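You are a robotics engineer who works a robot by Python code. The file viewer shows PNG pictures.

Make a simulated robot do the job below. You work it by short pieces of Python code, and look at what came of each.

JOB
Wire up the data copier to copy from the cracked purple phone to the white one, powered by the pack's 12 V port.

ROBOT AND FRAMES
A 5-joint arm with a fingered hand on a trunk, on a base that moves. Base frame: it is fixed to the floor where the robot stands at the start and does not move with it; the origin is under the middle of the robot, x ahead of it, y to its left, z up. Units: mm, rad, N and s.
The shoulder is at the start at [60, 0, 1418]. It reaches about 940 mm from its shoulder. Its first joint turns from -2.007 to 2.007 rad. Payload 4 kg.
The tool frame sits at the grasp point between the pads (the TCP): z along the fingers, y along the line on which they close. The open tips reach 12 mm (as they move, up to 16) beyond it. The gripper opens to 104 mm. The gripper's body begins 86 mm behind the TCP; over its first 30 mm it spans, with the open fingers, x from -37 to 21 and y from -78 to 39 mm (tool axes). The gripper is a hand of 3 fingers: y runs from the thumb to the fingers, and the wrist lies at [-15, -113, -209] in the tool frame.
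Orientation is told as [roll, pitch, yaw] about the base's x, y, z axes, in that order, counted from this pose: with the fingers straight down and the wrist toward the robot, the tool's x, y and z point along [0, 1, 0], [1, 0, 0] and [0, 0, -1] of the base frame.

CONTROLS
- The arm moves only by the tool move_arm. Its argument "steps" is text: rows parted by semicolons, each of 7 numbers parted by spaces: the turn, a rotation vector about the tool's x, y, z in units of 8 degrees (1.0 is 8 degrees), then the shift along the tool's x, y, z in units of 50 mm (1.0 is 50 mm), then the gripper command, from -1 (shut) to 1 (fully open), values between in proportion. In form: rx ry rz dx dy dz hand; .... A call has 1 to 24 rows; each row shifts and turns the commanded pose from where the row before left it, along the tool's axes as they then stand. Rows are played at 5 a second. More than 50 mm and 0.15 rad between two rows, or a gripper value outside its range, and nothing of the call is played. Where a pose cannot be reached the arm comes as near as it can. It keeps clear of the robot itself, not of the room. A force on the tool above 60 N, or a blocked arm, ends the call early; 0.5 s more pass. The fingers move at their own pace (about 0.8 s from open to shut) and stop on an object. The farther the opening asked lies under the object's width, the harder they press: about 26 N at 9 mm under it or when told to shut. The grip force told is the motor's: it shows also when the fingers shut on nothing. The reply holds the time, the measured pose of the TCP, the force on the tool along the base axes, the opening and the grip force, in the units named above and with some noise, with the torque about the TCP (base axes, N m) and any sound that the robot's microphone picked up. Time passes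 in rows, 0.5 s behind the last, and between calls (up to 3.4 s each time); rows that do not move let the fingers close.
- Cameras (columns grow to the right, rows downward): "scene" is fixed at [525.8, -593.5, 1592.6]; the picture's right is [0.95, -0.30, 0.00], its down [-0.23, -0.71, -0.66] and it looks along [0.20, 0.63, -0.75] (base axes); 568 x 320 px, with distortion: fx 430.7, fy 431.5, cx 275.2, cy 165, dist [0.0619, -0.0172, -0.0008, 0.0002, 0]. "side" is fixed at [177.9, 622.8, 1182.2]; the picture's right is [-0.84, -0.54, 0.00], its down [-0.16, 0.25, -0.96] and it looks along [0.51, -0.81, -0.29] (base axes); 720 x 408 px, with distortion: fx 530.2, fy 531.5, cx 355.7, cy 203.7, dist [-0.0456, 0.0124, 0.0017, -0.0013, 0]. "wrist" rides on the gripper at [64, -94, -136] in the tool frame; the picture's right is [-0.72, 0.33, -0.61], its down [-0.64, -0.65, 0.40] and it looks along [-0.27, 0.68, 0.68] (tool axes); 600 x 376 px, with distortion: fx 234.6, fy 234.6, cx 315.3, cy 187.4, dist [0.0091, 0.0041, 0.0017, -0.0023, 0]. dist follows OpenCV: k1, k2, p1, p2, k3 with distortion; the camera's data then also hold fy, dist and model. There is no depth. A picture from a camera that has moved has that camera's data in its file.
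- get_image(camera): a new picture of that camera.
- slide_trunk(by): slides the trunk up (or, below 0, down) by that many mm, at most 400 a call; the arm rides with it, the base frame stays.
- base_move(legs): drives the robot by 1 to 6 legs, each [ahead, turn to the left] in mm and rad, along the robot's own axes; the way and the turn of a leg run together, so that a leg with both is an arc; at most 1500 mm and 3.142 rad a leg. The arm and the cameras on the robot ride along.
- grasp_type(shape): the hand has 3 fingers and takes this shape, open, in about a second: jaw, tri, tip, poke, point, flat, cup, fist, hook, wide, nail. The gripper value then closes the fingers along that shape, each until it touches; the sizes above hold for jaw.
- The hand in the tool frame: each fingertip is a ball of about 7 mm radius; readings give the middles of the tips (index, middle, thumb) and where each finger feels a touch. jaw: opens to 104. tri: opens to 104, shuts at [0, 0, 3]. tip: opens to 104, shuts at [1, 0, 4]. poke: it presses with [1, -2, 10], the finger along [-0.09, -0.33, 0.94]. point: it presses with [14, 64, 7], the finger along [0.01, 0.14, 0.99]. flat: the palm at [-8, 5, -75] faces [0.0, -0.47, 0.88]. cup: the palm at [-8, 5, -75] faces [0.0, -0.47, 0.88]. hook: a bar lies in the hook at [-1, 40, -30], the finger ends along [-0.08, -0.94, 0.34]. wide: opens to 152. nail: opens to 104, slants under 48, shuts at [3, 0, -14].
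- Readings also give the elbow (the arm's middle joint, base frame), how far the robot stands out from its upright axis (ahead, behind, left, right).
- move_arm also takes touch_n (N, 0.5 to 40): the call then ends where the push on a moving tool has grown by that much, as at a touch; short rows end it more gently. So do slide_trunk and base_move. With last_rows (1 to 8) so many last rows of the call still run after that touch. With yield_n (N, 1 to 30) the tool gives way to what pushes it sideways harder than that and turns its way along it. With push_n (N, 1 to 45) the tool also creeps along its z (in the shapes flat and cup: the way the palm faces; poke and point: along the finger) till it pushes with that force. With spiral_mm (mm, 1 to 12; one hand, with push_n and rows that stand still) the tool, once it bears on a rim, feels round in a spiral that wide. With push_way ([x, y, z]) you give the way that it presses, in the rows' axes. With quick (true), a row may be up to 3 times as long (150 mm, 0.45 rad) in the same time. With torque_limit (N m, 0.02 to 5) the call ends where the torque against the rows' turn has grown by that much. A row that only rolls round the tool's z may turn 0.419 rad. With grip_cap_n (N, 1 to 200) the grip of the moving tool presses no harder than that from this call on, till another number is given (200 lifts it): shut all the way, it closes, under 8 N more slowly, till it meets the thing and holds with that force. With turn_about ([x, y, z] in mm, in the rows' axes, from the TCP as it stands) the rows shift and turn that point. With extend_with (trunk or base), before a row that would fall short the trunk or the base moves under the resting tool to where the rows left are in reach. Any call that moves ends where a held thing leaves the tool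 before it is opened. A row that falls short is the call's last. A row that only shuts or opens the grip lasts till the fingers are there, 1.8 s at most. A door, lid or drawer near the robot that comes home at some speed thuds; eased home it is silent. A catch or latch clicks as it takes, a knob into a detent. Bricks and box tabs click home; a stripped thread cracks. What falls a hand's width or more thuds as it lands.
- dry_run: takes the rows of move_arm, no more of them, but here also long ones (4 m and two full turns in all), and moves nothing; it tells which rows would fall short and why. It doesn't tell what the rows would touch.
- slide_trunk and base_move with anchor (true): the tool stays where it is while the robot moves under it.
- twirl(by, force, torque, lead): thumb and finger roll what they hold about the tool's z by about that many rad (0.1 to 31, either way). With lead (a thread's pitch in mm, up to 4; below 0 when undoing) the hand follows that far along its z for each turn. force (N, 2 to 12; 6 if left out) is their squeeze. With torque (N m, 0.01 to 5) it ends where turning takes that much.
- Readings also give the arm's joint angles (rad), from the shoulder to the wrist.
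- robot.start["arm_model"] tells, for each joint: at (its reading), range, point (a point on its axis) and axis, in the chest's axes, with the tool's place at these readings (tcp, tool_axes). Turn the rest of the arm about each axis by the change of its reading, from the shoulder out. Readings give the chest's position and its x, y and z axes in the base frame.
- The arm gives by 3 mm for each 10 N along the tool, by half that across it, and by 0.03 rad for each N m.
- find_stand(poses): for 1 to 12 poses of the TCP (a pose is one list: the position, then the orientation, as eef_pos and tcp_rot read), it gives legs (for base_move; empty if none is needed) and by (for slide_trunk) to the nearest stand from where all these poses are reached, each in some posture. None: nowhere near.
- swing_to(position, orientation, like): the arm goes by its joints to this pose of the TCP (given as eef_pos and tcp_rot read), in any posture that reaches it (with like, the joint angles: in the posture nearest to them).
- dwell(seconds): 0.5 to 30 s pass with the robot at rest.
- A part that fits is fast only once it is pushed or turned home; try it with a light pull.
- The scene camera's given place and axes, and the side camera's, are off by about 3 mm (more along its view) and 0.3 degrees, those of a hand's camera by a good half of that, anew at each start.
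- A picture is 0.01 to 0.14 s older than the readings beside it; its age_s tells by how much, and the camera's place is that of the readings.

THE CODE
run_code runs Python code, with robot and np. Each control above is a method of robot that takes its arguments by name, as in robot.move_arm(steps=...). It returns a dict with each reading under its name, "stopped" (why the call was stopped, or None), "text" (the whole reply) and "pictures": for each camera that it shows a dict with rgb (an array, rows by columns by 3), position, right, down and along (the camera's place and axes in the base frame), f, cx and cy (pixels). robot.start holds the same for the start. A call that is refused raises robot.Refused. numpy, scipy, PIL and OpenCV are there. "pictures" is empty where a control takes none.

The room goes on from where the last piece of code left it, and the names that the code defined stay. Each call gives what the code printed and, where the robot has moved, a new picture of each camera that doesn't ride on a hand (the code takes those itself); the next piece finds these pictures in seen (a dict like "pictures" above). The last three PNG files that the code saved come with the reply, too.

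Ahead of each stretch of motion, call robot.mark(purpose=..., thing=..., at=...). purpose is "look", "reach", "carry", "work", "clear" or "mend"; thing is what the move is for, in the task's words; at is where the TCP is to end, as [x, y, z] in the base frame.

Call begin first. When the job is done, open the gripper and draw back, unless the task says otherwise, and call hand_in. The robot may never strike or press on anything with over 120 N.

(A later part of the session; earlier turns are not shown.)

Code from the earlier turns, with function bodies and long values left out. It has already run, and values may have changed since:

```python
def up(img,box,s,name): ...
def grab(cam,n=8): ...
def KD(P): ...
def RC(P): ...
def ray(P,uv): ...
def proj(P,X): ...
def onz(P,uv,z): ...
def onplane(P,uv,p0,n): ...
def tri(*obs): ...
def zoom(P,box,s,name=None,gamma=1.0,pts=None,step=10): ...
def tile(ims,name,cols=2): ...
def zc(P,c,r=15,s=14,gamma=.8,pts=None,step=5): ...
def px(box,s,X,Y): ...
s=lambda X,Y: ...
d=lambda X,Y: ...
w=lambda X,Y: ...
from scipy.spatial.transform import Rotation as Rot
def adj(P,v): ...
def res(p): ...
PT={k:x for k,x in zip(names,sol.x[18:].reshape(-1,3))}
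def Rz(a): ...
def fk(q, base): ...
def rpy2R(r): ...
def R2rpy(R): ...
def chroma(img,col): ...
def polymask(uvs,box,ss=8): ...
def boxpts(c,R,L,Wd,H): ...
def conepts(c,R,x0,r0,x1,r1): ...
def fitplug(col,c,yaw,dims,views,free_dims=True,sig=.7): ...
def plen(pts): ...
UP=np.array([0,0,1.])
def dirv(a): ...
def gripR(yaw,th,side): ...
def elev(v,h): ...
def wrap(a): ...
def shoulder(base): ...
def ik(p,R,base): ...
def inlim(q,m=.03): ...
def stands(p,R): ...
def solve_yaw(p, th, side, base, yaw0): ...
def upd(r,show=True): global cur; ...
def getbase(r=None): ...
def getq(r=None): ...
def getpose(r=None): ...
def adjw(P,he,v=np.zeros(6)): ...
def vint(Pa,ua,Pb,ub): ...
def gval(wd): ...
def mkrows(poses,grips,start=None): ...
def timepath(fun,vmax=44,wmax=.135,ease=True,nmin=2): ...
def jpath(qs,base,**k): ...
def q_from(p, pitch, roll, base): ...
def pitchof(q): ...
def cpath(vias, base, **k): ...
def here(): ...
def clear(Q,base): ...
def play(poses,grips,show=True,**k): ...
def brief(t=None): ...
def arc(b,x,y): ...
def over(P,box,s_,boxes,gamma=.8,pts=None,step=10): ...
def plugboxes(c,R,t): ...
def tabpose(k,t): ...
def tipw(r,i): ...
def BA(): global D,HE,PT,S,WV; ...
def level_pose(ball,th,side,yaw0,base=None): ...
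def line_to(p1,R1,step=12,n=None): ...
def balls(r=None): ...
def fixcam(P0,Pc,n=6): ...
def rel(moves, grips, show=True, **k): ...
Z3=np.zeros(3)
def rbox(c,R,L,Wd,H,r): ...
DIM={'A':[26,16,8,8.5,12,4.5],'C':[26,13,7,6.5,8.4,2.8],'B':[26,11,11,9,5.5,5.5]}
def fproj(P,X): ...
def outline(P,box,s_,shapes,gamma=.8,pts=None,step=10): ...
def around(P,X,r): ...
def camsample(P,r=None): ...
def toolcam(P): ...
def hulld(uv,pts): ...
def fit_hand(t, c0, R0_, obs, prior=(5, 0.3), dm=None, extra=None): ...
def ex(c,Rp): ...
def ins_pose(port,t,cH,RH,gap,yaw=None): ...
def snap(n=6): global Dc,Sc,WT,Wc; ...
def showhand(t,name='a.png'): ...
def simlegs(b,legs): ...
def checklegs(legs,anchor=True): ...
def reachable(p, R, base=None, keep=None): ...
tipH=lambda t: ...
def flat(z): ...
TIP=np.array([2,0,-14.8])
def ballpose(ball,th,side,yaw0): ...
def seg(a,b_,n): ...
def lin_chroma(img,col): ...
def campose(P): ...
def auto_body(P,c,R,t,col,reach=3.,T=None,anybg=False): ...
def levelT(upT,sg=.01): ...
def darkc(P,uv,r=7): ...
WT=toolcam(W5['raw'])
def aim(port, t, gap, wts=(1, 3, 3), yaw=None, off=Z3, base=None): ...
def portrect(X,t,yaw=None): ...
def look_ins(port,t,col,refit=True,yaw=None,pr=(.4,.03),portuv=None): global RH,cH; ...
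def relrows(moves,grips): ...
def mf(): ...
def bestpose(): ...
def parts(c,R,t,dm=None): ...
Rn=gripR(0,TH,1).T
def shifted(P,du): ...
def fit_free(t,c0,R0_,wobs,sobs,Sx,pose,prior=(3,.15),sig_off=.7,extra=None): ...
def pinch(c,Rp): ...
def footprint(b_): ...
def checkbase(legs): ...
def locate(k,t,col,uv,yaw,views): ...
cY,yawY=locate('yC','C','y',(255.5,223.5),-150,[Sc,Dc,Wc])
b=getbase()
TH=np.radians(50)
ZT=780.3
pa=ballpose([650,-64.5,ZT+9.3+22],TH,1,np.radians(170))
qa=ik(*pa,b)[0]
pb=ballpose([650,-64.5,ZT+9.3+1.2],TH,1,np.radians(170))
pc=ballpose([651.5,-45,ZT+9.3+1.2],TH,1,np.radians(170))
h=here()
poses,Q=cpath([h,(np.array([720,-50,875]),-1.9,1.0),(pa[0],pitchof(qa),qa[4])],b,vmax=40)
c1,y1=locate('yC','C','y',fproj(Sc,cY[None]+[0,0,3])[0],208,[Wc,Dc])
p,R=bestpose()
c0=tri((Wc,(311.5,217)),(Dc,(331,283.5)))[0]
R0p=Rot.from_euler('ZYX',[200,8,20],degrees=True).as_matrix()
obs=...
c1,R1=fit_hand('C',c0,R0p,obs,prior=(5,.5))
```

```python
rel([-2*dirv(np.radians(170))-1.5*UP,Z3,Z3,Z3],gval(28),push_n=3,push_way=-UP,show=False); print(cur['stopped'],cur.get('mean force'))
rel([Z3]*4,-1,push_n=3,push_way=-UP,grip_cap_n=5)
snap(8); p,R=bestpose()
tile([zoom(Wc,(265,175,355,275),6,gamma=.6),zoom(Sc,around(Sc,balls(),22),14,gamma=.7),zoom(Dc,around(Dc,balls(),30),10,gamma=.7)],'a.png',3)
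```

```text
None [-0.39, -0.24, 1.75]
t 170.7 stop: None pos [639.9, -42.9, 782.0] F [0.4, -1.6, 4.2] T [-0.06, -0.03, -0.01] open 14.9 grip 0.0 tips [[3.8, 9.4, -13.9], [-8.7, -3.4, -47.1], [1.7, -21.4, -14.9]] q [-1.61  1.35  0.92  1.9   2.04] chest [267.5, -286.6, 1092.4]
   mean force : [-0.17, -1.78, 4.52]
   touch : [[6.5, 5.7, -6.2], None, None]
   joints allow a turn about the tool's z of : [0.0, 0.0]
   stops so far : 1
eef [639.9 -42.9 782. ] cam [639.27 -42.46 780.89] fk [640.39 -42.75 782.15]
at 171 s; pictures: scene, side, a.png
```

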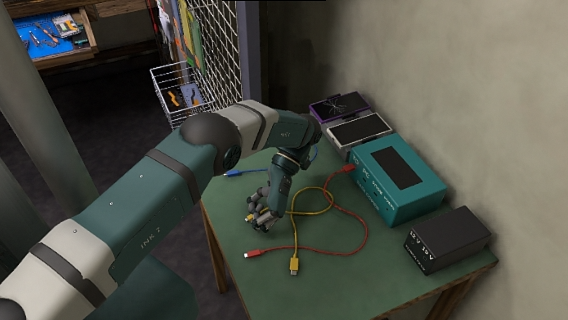

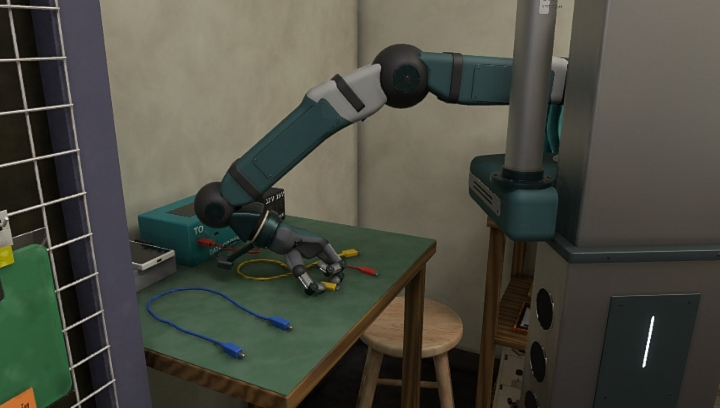

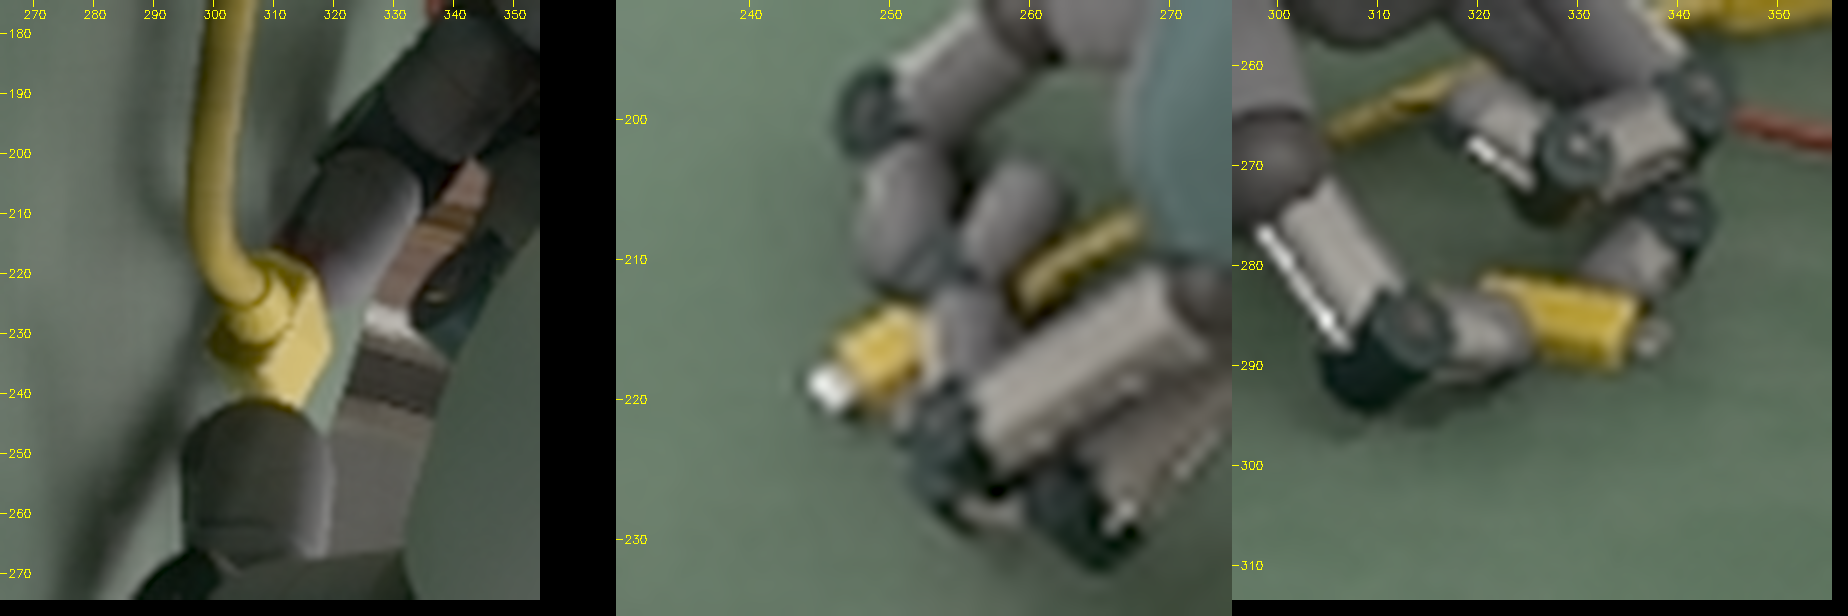

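```python
rel([Z3]*5,-1,push_n=2,push_way=-UP,grip_cap_n=5)
snap(8); p,R=bestpose()
tile([zoom(Wc,(265,175,355,275),6,gamma=.6),zoom(Sc,around(Sc,balls(),22),14,gamma=.7),zoom(Dc,around(Dc,balls(),30),10,gamma=.7)],'a.png',3)
```

```text
t 171.9 stop: None pos [639.5, -43.6, 780.8] F [-0.6, 0.5, 1.6] T [0.0, -0.04, 0.04] open 10.5 grip 2.9 tips [[4.5, 6.9, -13.5], [-9.3, -4.2, -54.5], [1.2, -18.0, -16.6]] q [-1.61  1.35  0.92  1.9   2.04] chest [267.7, -286.3, 1092.4]
   mean force : [0.07, -0.45, 1.8]
   touch : [[2.4, 2.4, -9.2], None, [3.2, -11.0, -14.7]]
   joints allow a turn about the tool's z of : [0.0, 0.0]
   stops so far : 1
eef [639.5 -43.6 780.8] cam [639.09 -42.43 780.14] fk [640.76 -42.16 781.48]
at 172 s; pictures: scene, side, a.png
```

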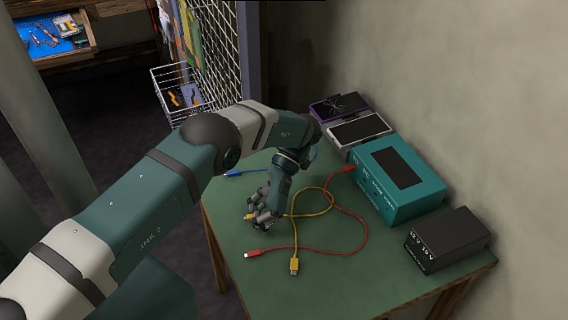

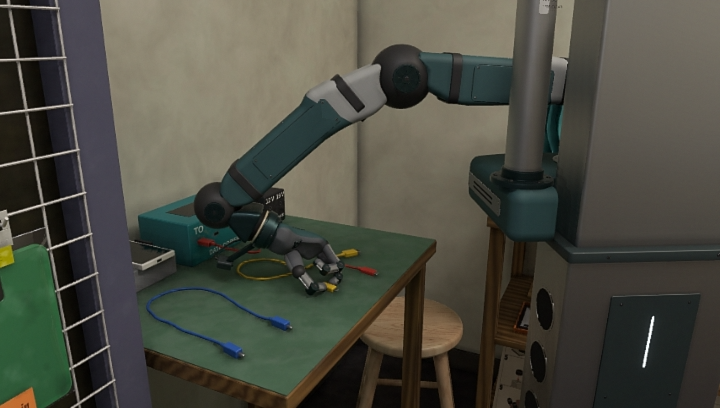

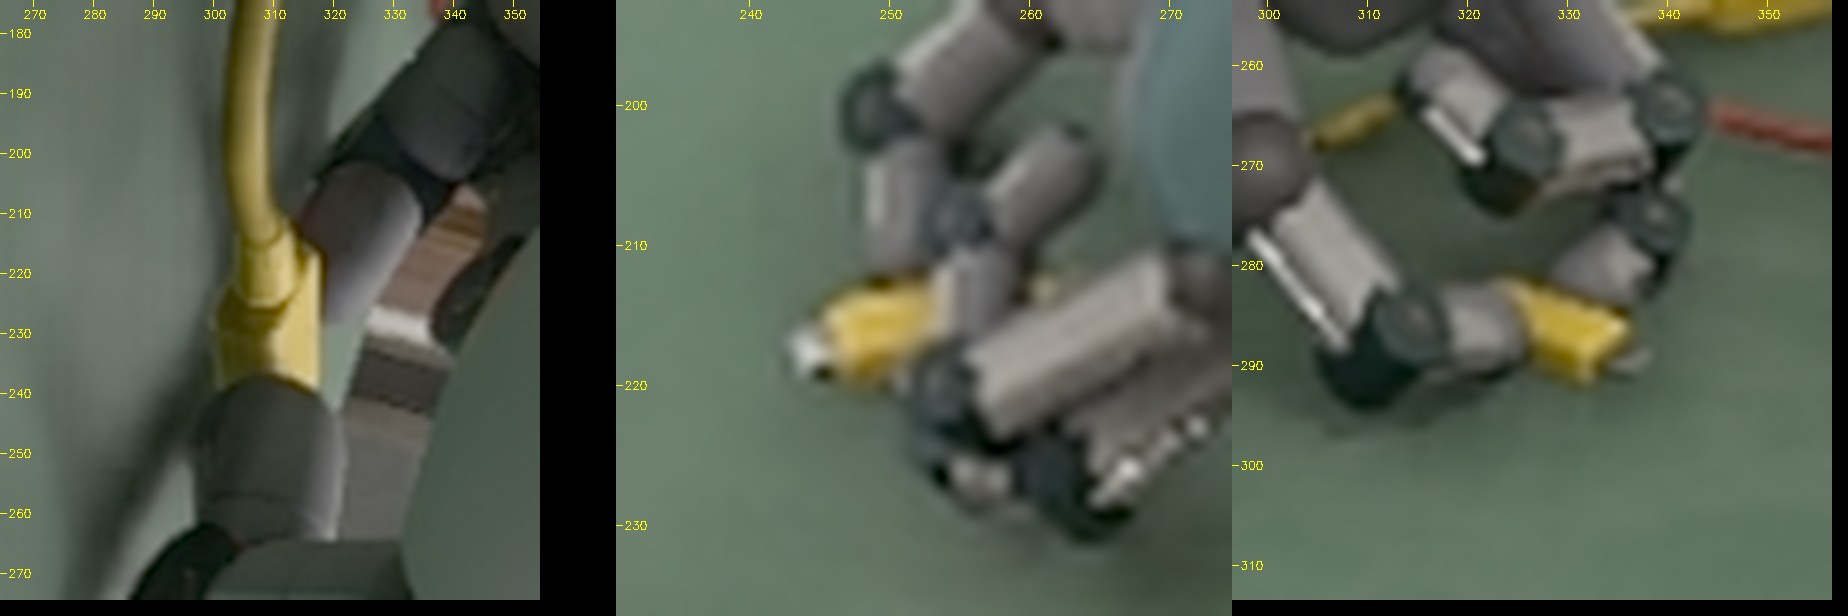

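```python
robot.mark(purpose='carry',thing='yellow cable, C plug',at=[880,195,822])
rel([4*UP,8*UP,8*UP,10*UP,10*UP],-1,grip_cap_n=6)
snap(12); p,R=bestpose(); tips=np.array(cur['fingertips']); poseb=(p,R)
cH=tips[[0,2]].mean(0)+Rn@[5,0,-2]; RH=Rn.copy(); pa_=parts(p+R@cH,R@RH,'C'); cw=p+R@cH
tile([outline(WT,(288,195,328,250),16,parts(cH,RH,'C'),gamma=.7,step=2),outline(Sc,around(Sc,cw,13),24,pa_,gamma=.8,step=2),outline(Dc,around(Dc,cw,16),20,pa_,gamma=.8,step=2)],'a.png',3)
```

```text
t 173.3 stop: None pos [639.7, -42.6, 821.6] F [-0.5, -0.3, 0.3] T [0.02, 0.02, 0.01] open 10.4 grip 2.8 tips [[4.5, 6.9, -13.5], [-9.3, -4.2, -54.5], [1.2, -18.0, -16.6]] q [-1.61  1.26  1.    1.92  2.04] chest [267.8, -286.2, 1092.4]
   touch : [[2.0, 1.8, -12.3], None, [4.2, -11.4, -15.2]]
   joints allow a turn about the tool's z of : [0.0, 0.0]
   stops so far : 1
eef [639.7 -42.6 821.6] cam [638.66 -41.94 819.67] fk [640.2  -42.68 820.86]
at 173 s; pictures: scene, side, a.png
```

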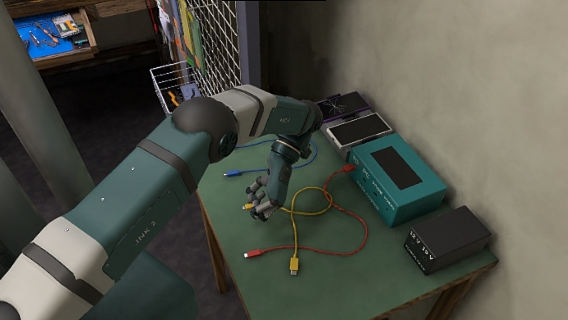

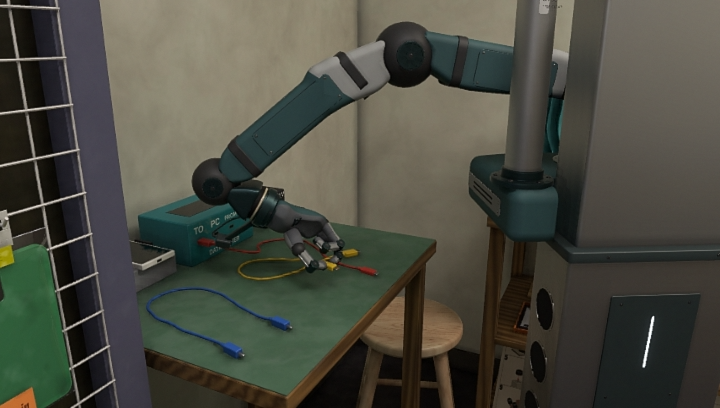

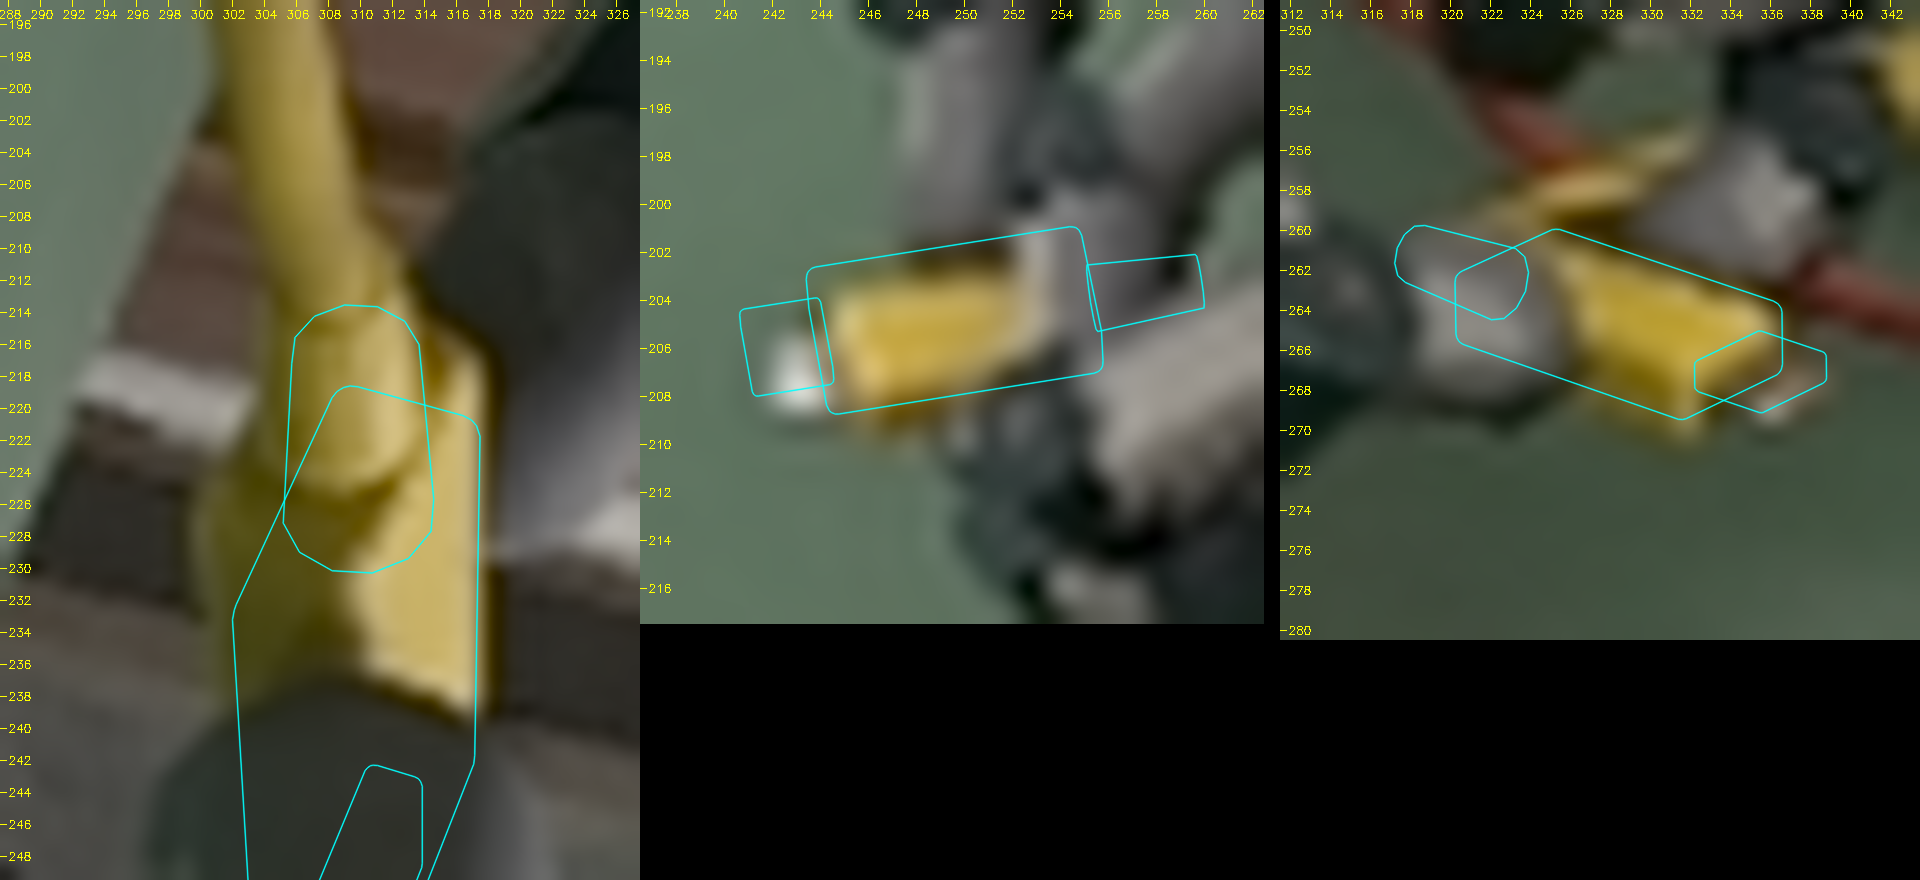

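```python
def fit_multi(t,c0,R0_,wobs,fixed,pose,prior=(3,.2),sig_off=.7,extra=None):
    nf=len(fixed)
    def f(x):
        c=c0+x[:3]; R=R0_@Rot.from_rotvec(x[3:6]).as_matrix(); r=list(x[:3]/prior[0])+list(x[3:6]/prior[1])+list(x[6:]/sig_off); pa=parts(c,R,t)
        for P,T,obs in [(WT,None,wobs)]+[(shifted(P,x[6+2*i:8+2*i]),pose,o) for i,(P,o) in enumerate(fixed)]:
            tf=(lambda X:X) if T is None else (lambda X:X@T[1].T+T[0])
            for kind,pts,sg in obs:
                if np.isscalar(kind): r+=list(hulld(fproj(P,tf(pa[kind])),pts)/sg)
                elif len(kind)==2:
                    u=fproj(P,tf(c+np.array(kind,float)@R.T)); n=np.array([u[1,1]-u[0,1],u[0,0]-u[1,0]]); n/=np.linalg.norm(n); r+=list((np.array(pts)-u[0])@n/sg)
                else: r+=list((fproj(P,tf((c+R@np.array(kind))[None]))[0]-pts)/sg)
        if extra: r+=extra(c,R)
        return np.array(r)
    x=np.zeros(6+2*nf); stp=np.array([.1,.1,.1,.005,.005,.005]+[.05]*2*nf)
    for it in range(30):
        r=f(x); J=np.array([(f(x+e)-f(x-e))/2 for e in np.diag(stp)]).T; x=x+.6*stp*np.linalg.solve(J.T@J,-J.T@r)
    sd=np.sqrt(np.diag(np.linalg.inv(J.T@J)))*stp
    print('fit',x[:3],np.degrees(x[3:6]),'off',x[6:],'sd',sd[:3],np.degrees(sd[3:6]),'rms',np.sqrt((f(x)**2).mean()).round(2))
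    return c0+x[:3],R0_@Rot.from_rotvec(x[3:6]).as_matrix(),x[6:].reshape(-1,2)
DIM['C']=[25.6,13,7,6.5,8.4,2.8]
wobs=[(0,[(299.8,228),(300.3,233),(300.9,238),(301.8,223.5),(317.9,219),(317.9,225),(317.9,231),(317.9,237),(316.3,215.6)],.4),
      (((-12,-6.2,3.2),(12,-6.2,3.2)),[(309.4,231),(309.9,235.5)],.5),
      (2,[(303.8,214),(303.8,219),(313.2,213),(313.7,218),(308.5,225.3)],.4),([-22.8,0,0],(307.8,211.6),.7)]
sobs=[(0,[(246,203),(249,202.5),(246.5,209.3),(249,208.8),(244.2,204.5),(244.7,208)],.4),([16.3,0,1.4],(242.9,207),.4)]
dobs=[(0,[(328,261),(332,262.3),(335.3,263.5),(327,268.3),(331,270)],.4),([12.5,-6.2,3.2],(331.8,267.2),.5),([12.5,6.2,3.2],(336.2,264.5),.5),([19,0,1],(337,268.1),.5)]
def pinch(c,Rp):
    a=Rp.T@(tips[0]-c); b_=Rp.T@(tips[2]-c); return [(a[1]+b_[1])/1.5]
cH,RH,du=fit_multi('C',cH,RH,wobs,[(Sc,sobs),(Dc,dobs)],poseb,extra=pinch)
print(cH,np.degrees(Rot.from_matrix(Rn.T@RH).as_euler('ZYX')),[RH.T@(t-cH) for t in tips[[0,2]]],tipH('C'))
pa_=parts(p+R@cH,R@RH,'C')
tile([outline(WT,(288,195,328,250),16,parts(cH,RH,'C'),gamma=.7,step=2),outline(shifted(Sc,du[0]),around(Sc,cw,13),24,pa_,gamma=.8,step=2),outline(shifted(Dc,du[1]),around(Dc,cw,16),20,pa_,gamma=.8,step=2)],'a.png',3)
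print(aim('purple','C',0)); cHb,RHb=cH.copy(),RH.copy(); WTb=WT
```

```text
fit [ 2.96  1.61 -1.99] [ 6.69 -0.14  1.85] off [-0.92  0.11  0.78  0.87] sd [0.42 0.47 0.64] [1.2  0.91 1.68] rms 0.76
[  4.13  -3.94 -11.92] [ 1.83 -0.25  6.68] [array([-1.1 , 10.89, -0.54]), array([ -2.13, -13.29,   6.85])] [-8.34 -3.32  2.8 ]
(array([886.01, 199.35, 819.95]), array([[-0.63, -0.06,  0.77],
       [-0.13,  0.99, -0.03],
       [-0.77, -0.12, -0.63]]), array([-0.07, -0.52, -1.12]))
at 173 s; pictures: a.png
```

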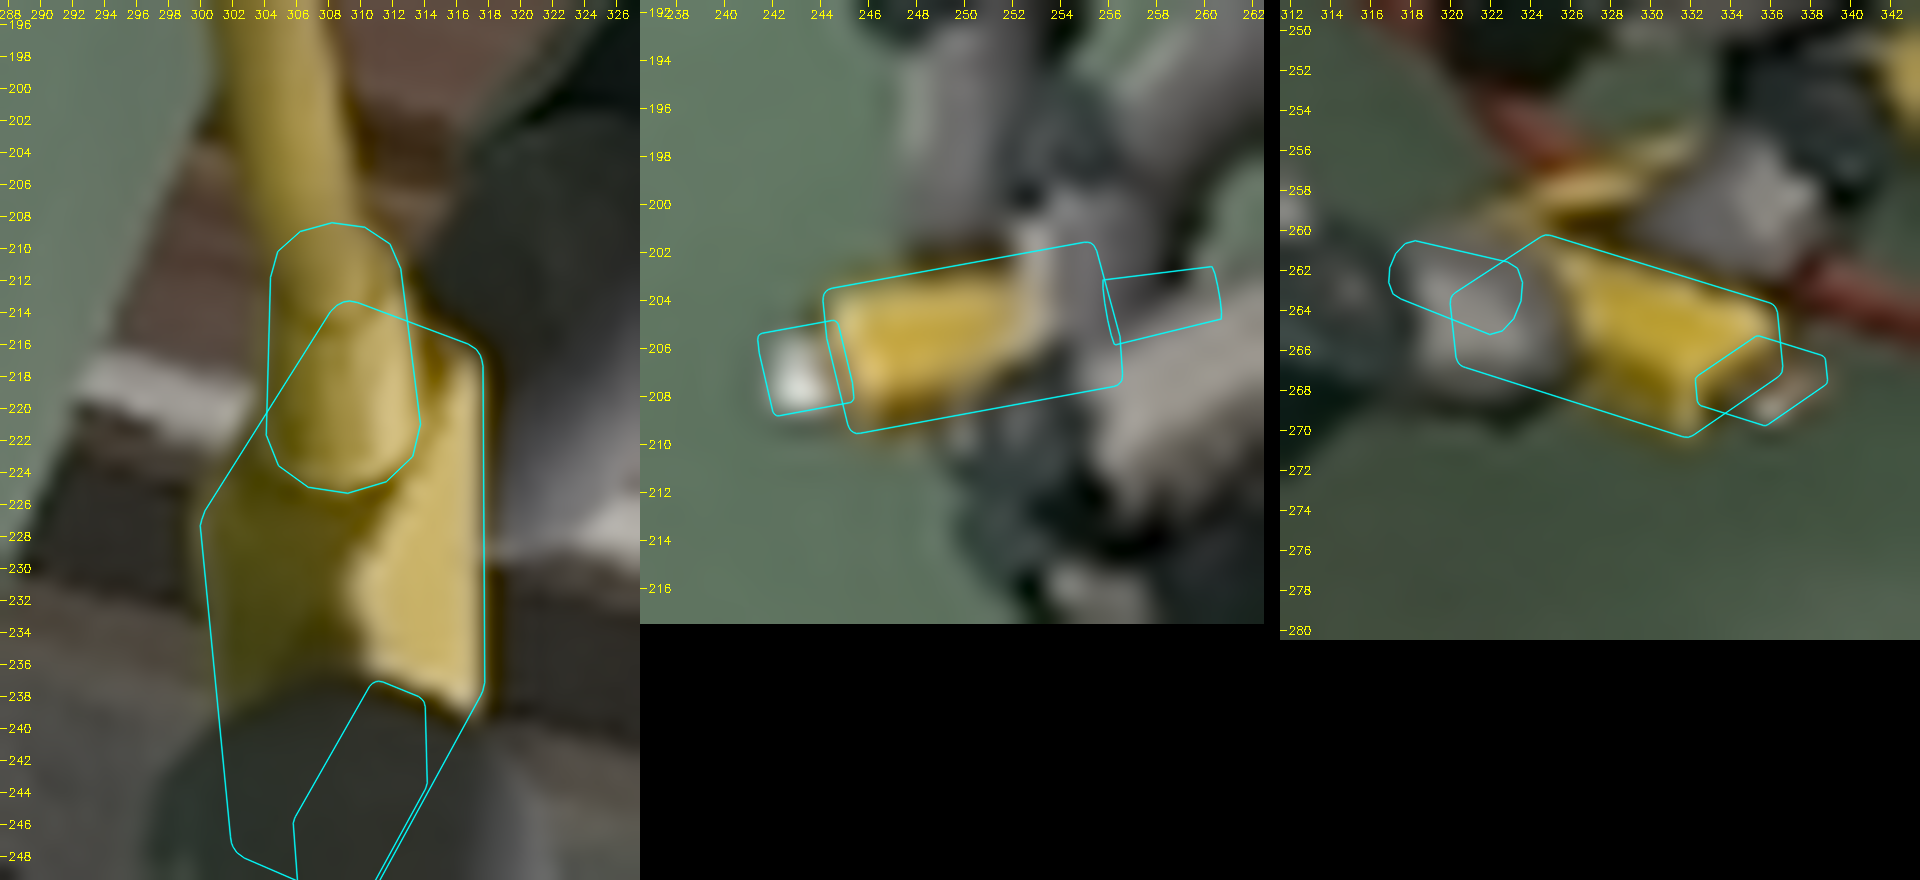

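```python
b=getbase(); p1,R1,e=aim('purple','C',60,off=np.array([0,-15,0.])); q1=ik(p1,R1,b)[0]; print(q1,e)
poses,Q=cpath([here(),(np.array([670,-25,825]),-2.1,1.5),(np.array([715,25,828]),-1.5,.4),(np.array([770,110,826]),-.9,-.7),(p1,pitchof(q1),q1[4])],b,vmax=28,wmax=.13)
print(len(poses),clear(Q,b),'cam',np.array([p+R@[64,-94,-136] for p,R in poses]).round()[::3],'tipz',min((p+R@tipH('C'))[2] for p,R in poses)-ZT, 'knuckle',min((p+R@[0,50,-25])[2] for p,R in poses)-ZT)
```

```text
[-1.77  1.03  1.46 -0.29 -1.2 ] [0.03 0.24 0.51]
32 (67, 'lim', array([0.19, 1.13, 0.94, 0.16, 1.02])) cam [[796.  36. 869.]
 [792.  46. 910.]
 [778.  59. 945.]
 [756.  71. 970.]
 [727.  80. 987.]
 [697.  81. 995.]
 [669.  76. 992.]
 [646.  67. 977.]
 [637.  58. 952.]
 [646.  57. 918.]
 [683.  72. 876.]] tipz 44.66259278702182 knuckle 29.569946631610037
at 173 s; pictures: none, as the robot has not moved
```

```python
play(poses,-1)
snap(12); p,R=bestpose(); tips=np.array(cur['fingertips']); poseb=(p,R)
def show3(t,name='a.png',du=np.zeros((2,2))):
    p,R=poseb; pa_=parts(p+R@cH,R@RH,t); cw=p+R@cH
    tile([outline(WT,around(WT,cH,28),11,parts(cH,RH,t),gamma=.7,step=5),outline(shifted(Sc,du[0]),around(Sc,cw,15),20,pa_,gamma=.8,step=5),outline(shifted(Dc,du[1]),around(Dc,cw,20),15,pa_,gamma=.7,step=5)],name,3)
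show3('C'); zoom(Wc,(0,0,600,376),2.4,'c.png',.7,step=40);
```

```text
t 179.1 stop: stopped in row 9: the held thing left the tool; the commanded pose is now the measured one pos [745.7, 70.2, 826.1] F [-0.3, -1.0, -0.2] T [0.04, 0.0, 0.01] open 0.0 grip 0.1 tips [[4.5, 3.9, -12.7], [-8.6, -3.6, -47.4], [3.2, -11.1, -15.2]] q [-1.69  0.82  1.6   0.28 -0.29] chest [267.6, -286.1, 1092.4]
   joints allow a turn about the tool's z of : [0.0, 0.0]
   stops so far : 1
   stopped in row 9 : the held thing left the tool; the commanded pose is now the measured one
   err [ -80.55 -107.24    6.04] [  5.35  43.09 -44.69]
eef [745.7  70.2 826.1] cam [743.9   70.48 826.22] fk [745.94  72.1  826.53]
at 180 s; pictures: scene, side, a.png, c.png
```

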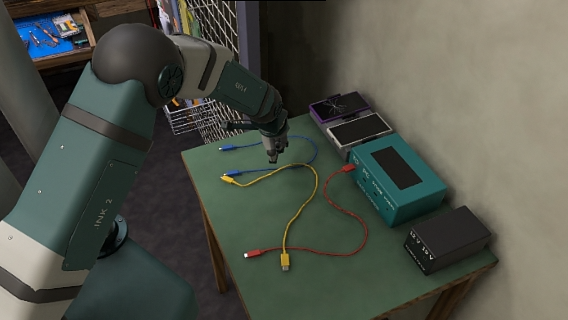

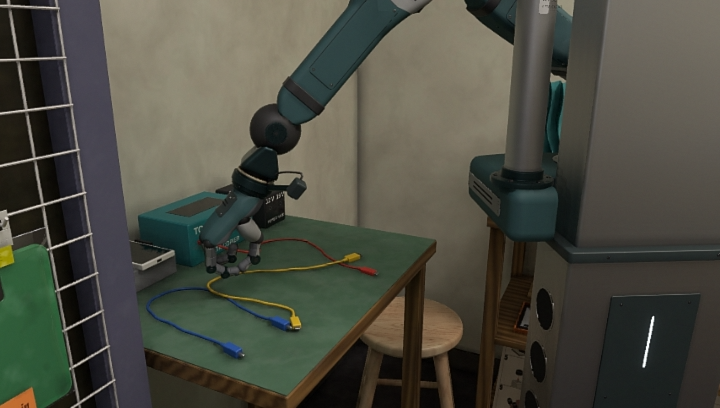

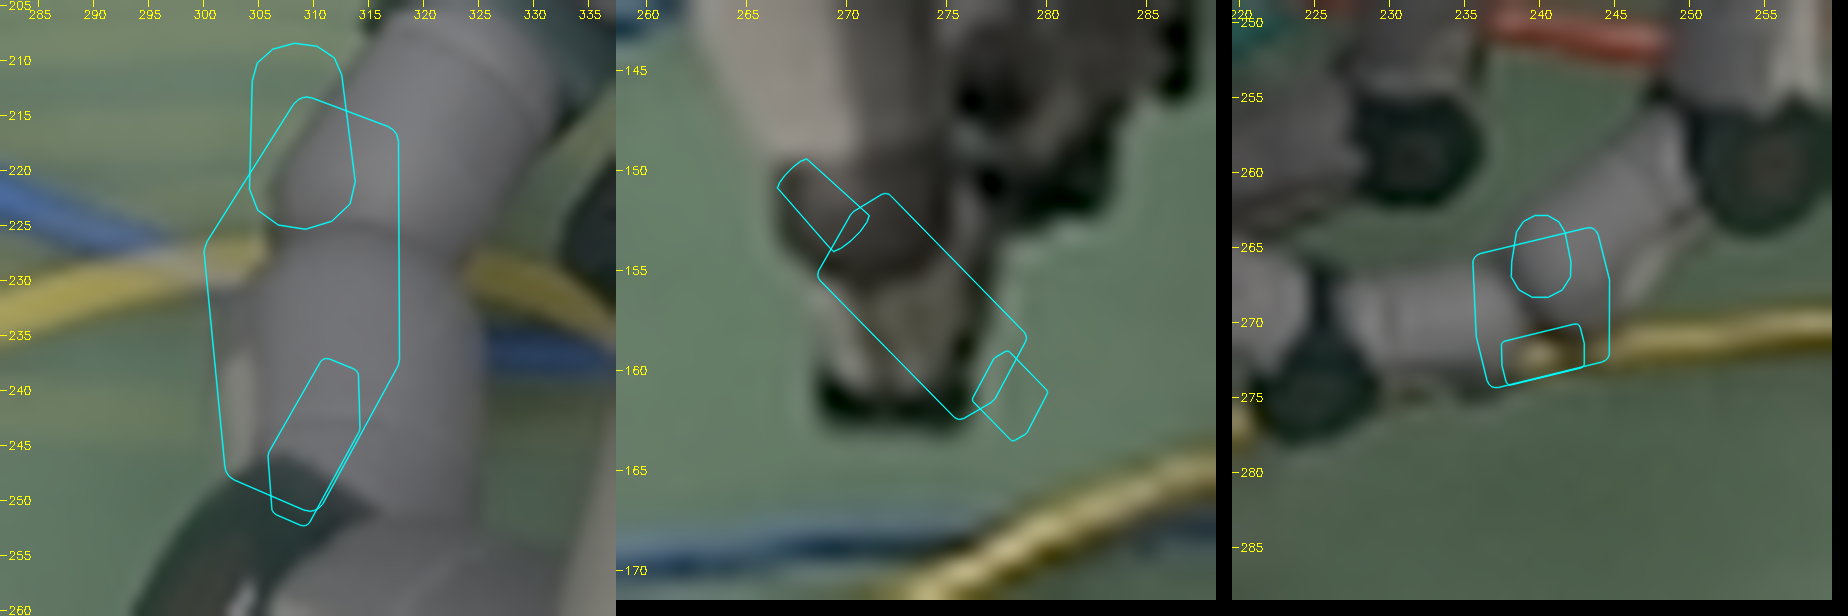

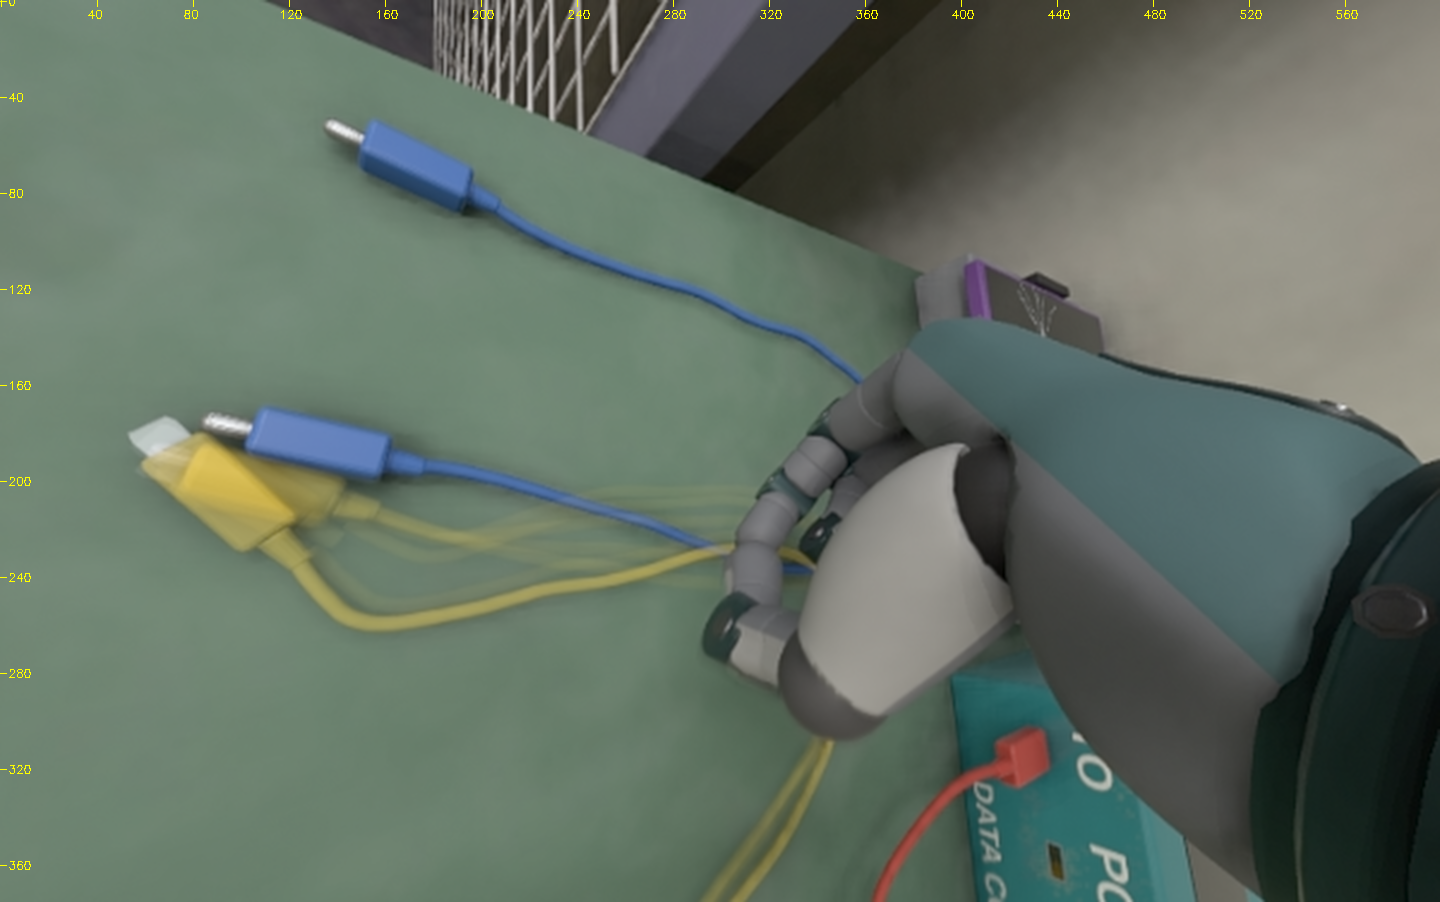

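```python
snap(12)
cw=onz(Sc,(228,179),ZT+5)
tile([zoom(Wc,(40,150,170,280),5,gamma=.8),zoom(Sc,around(Sc,cw,20),16,gamma=.8,step=5),zoom(Dc,around(Dc,cw,25),13,gamma=.7,step=5)],'a.png',3)
zoom(Sc,(180,110,420,310),6,'b.png',.8,step=20);
```

```text
at 180 s; pictures: a.png, b.png
```

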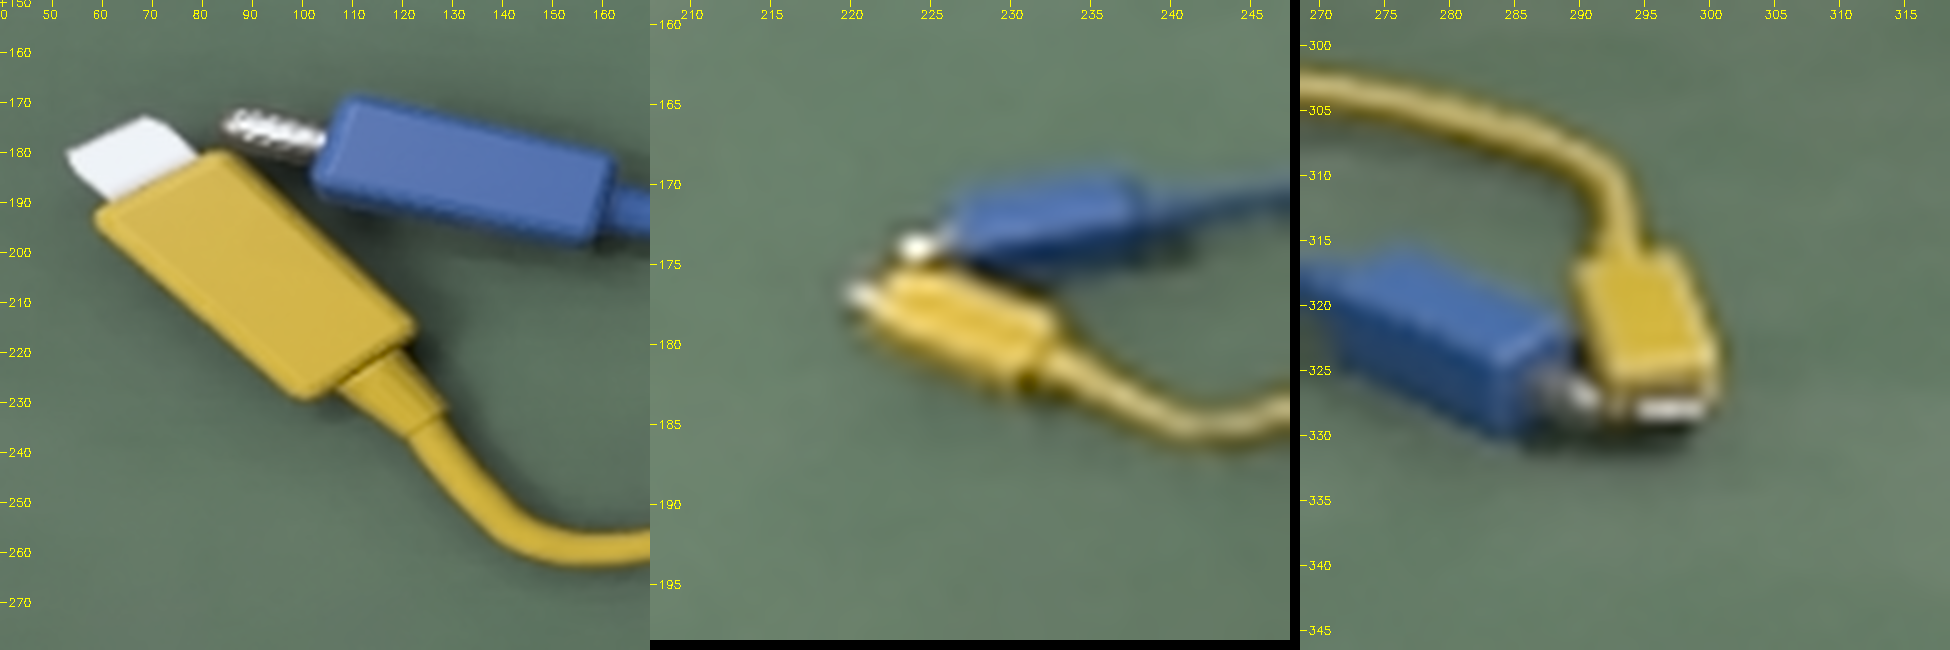

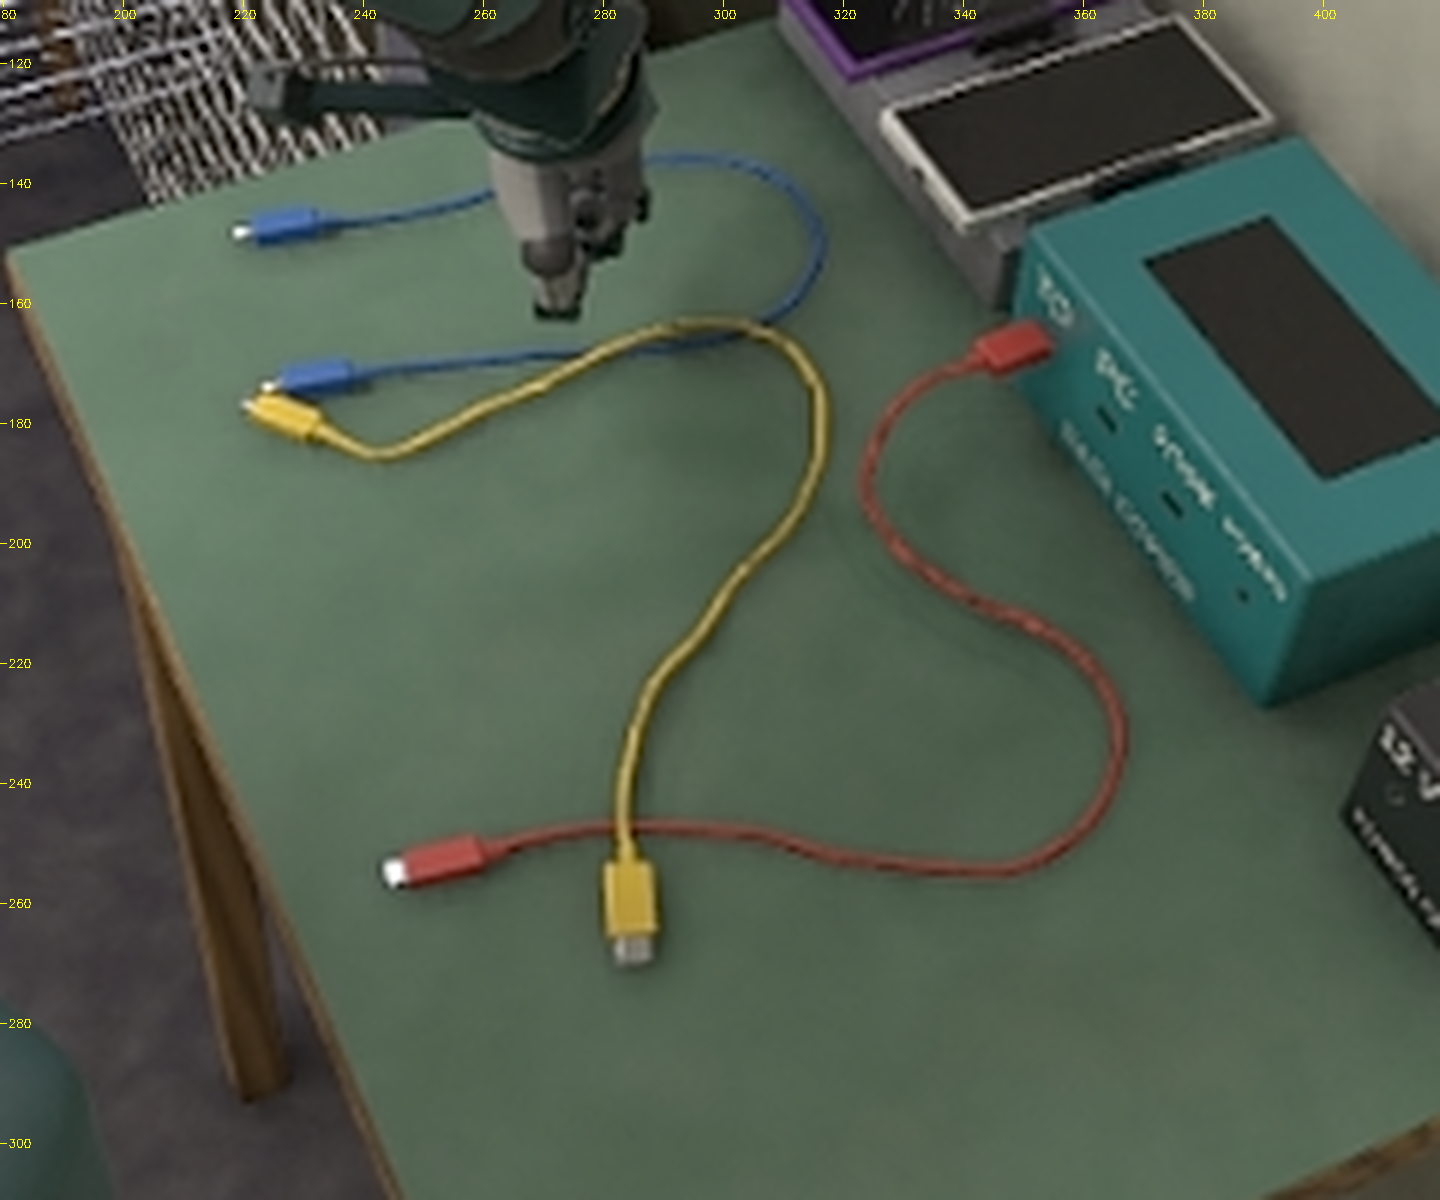

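```python
cY,yawY=locate('yC','C','y',(227.5,178.5),133,[Sc,Dc,Wc])
cB=np.array([*PT['b2'][:2],ZT+5.5]); print(Rz(yawY).T@(cB-cY))
b=getbase()
for th in(-20,-15,-10,-7):
    R=gripR(yawY,np.radians(th),1); p,R,e=reachable(cY+[-10,-20,5]-R@TIP,R,b,TIP); q=ik(p,R,b)[0]; print(th,round(e,1),q,clear(q[None],b)[0])
for uv in [(243,185),(270,174),(297,163),(316,178),(303,205),(285,230)]: print(onz(Sc,uv,ZT+3).round())
```

```text
fit [-0.61  0.82  0.78] [-0.01 -0.03  3.99] sd [0.08 0.07 0.14] [0.17 0.17 0.29] rms 1.82
fit [-0.6   0.53  0.25] [-0.03  0.02  0.81] sd [0.05 0.05 0.13] [0.17 0.17 0.29] rms 1.97
fit [-0.08  0.08  0.01] [-0.   -0.01 -0.  ] sd [0.05 0.05 0.13] [0.17 0.17 0.28] rms 1.94
yC [623.06  84.69 784.84] 137.79995516276094 [17, 21, 87]
[ -3.55 -21.05   0.96]
-20 -16.9 [-1.92  1.29  0.92  1.65 -2.6 ] 39
-15 -11.6 [-1.91  1.25  0.99  1.59 -2.72] 47
-10 -5.9 [-1.91  1.21  1.05  1.54 -2.86] 54
-7 -2.4 [-1.91  1.2   1.08  1.52 -2.94] 57
[656.  55. 783.]
[728.  68. 783.]
[804.  82. 783.]
[832.  22. 783.]
[773. -45. 783.]
[711. -97. 783.]
at 180 s; pictures: a.png
```

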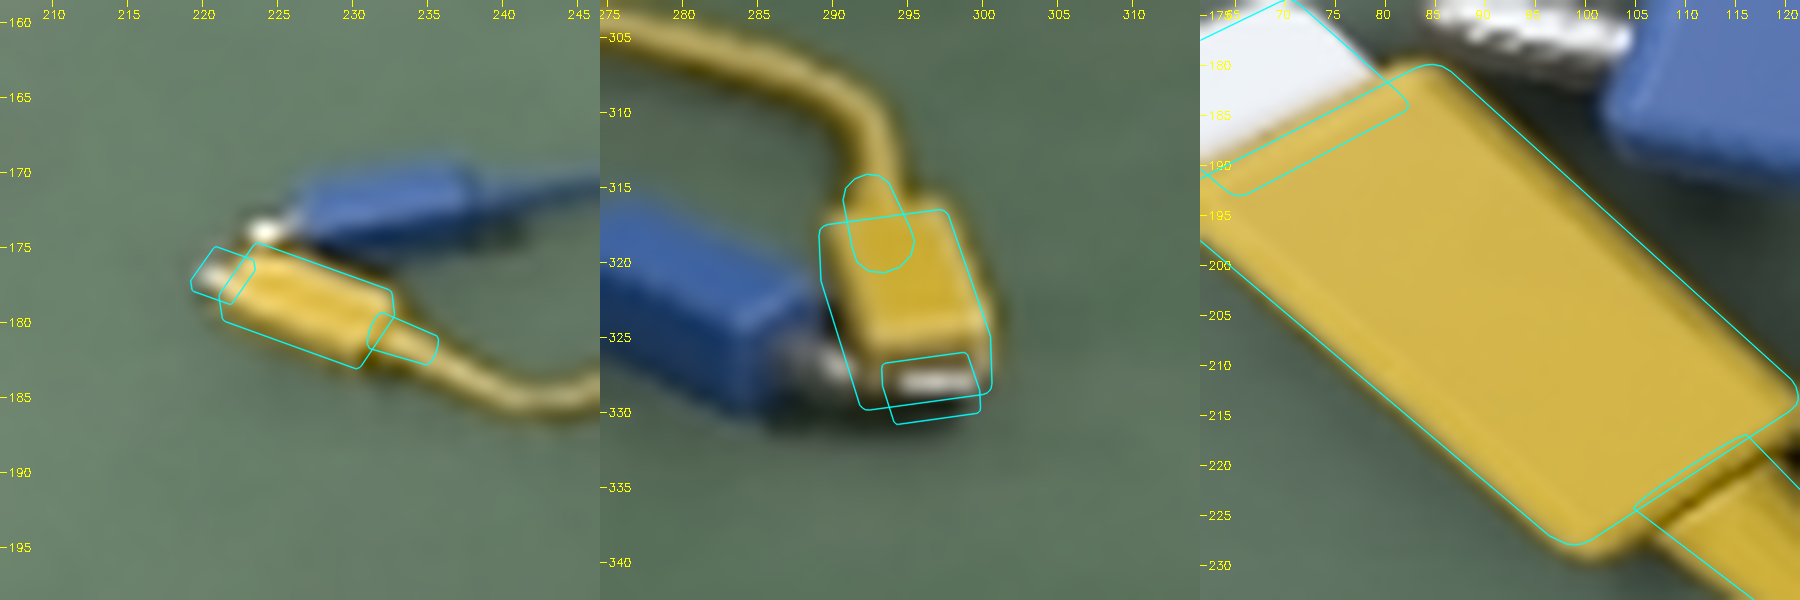

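```python
import inspect
snap(6)
from PIL import Image
Image.fromarray(np.clip(Sc['rgb'],0,255).astype('uint8')).resize((1704,960),Image.LANCZOS).save('s.png')
Image.fromarray(np.clip(Dc['rgb'],0,255).astype('uint8')).resize((1440,816),Image.LANCZOS).save('d.png')
Image.fromarray(np.clip(Wc['rgb'],0,255).astype('uint8')).resize((1200,752),Image.LANCZOS).save('w.png')
```

```text
at 180 s; pictures: s.png, d.png, w.png
```

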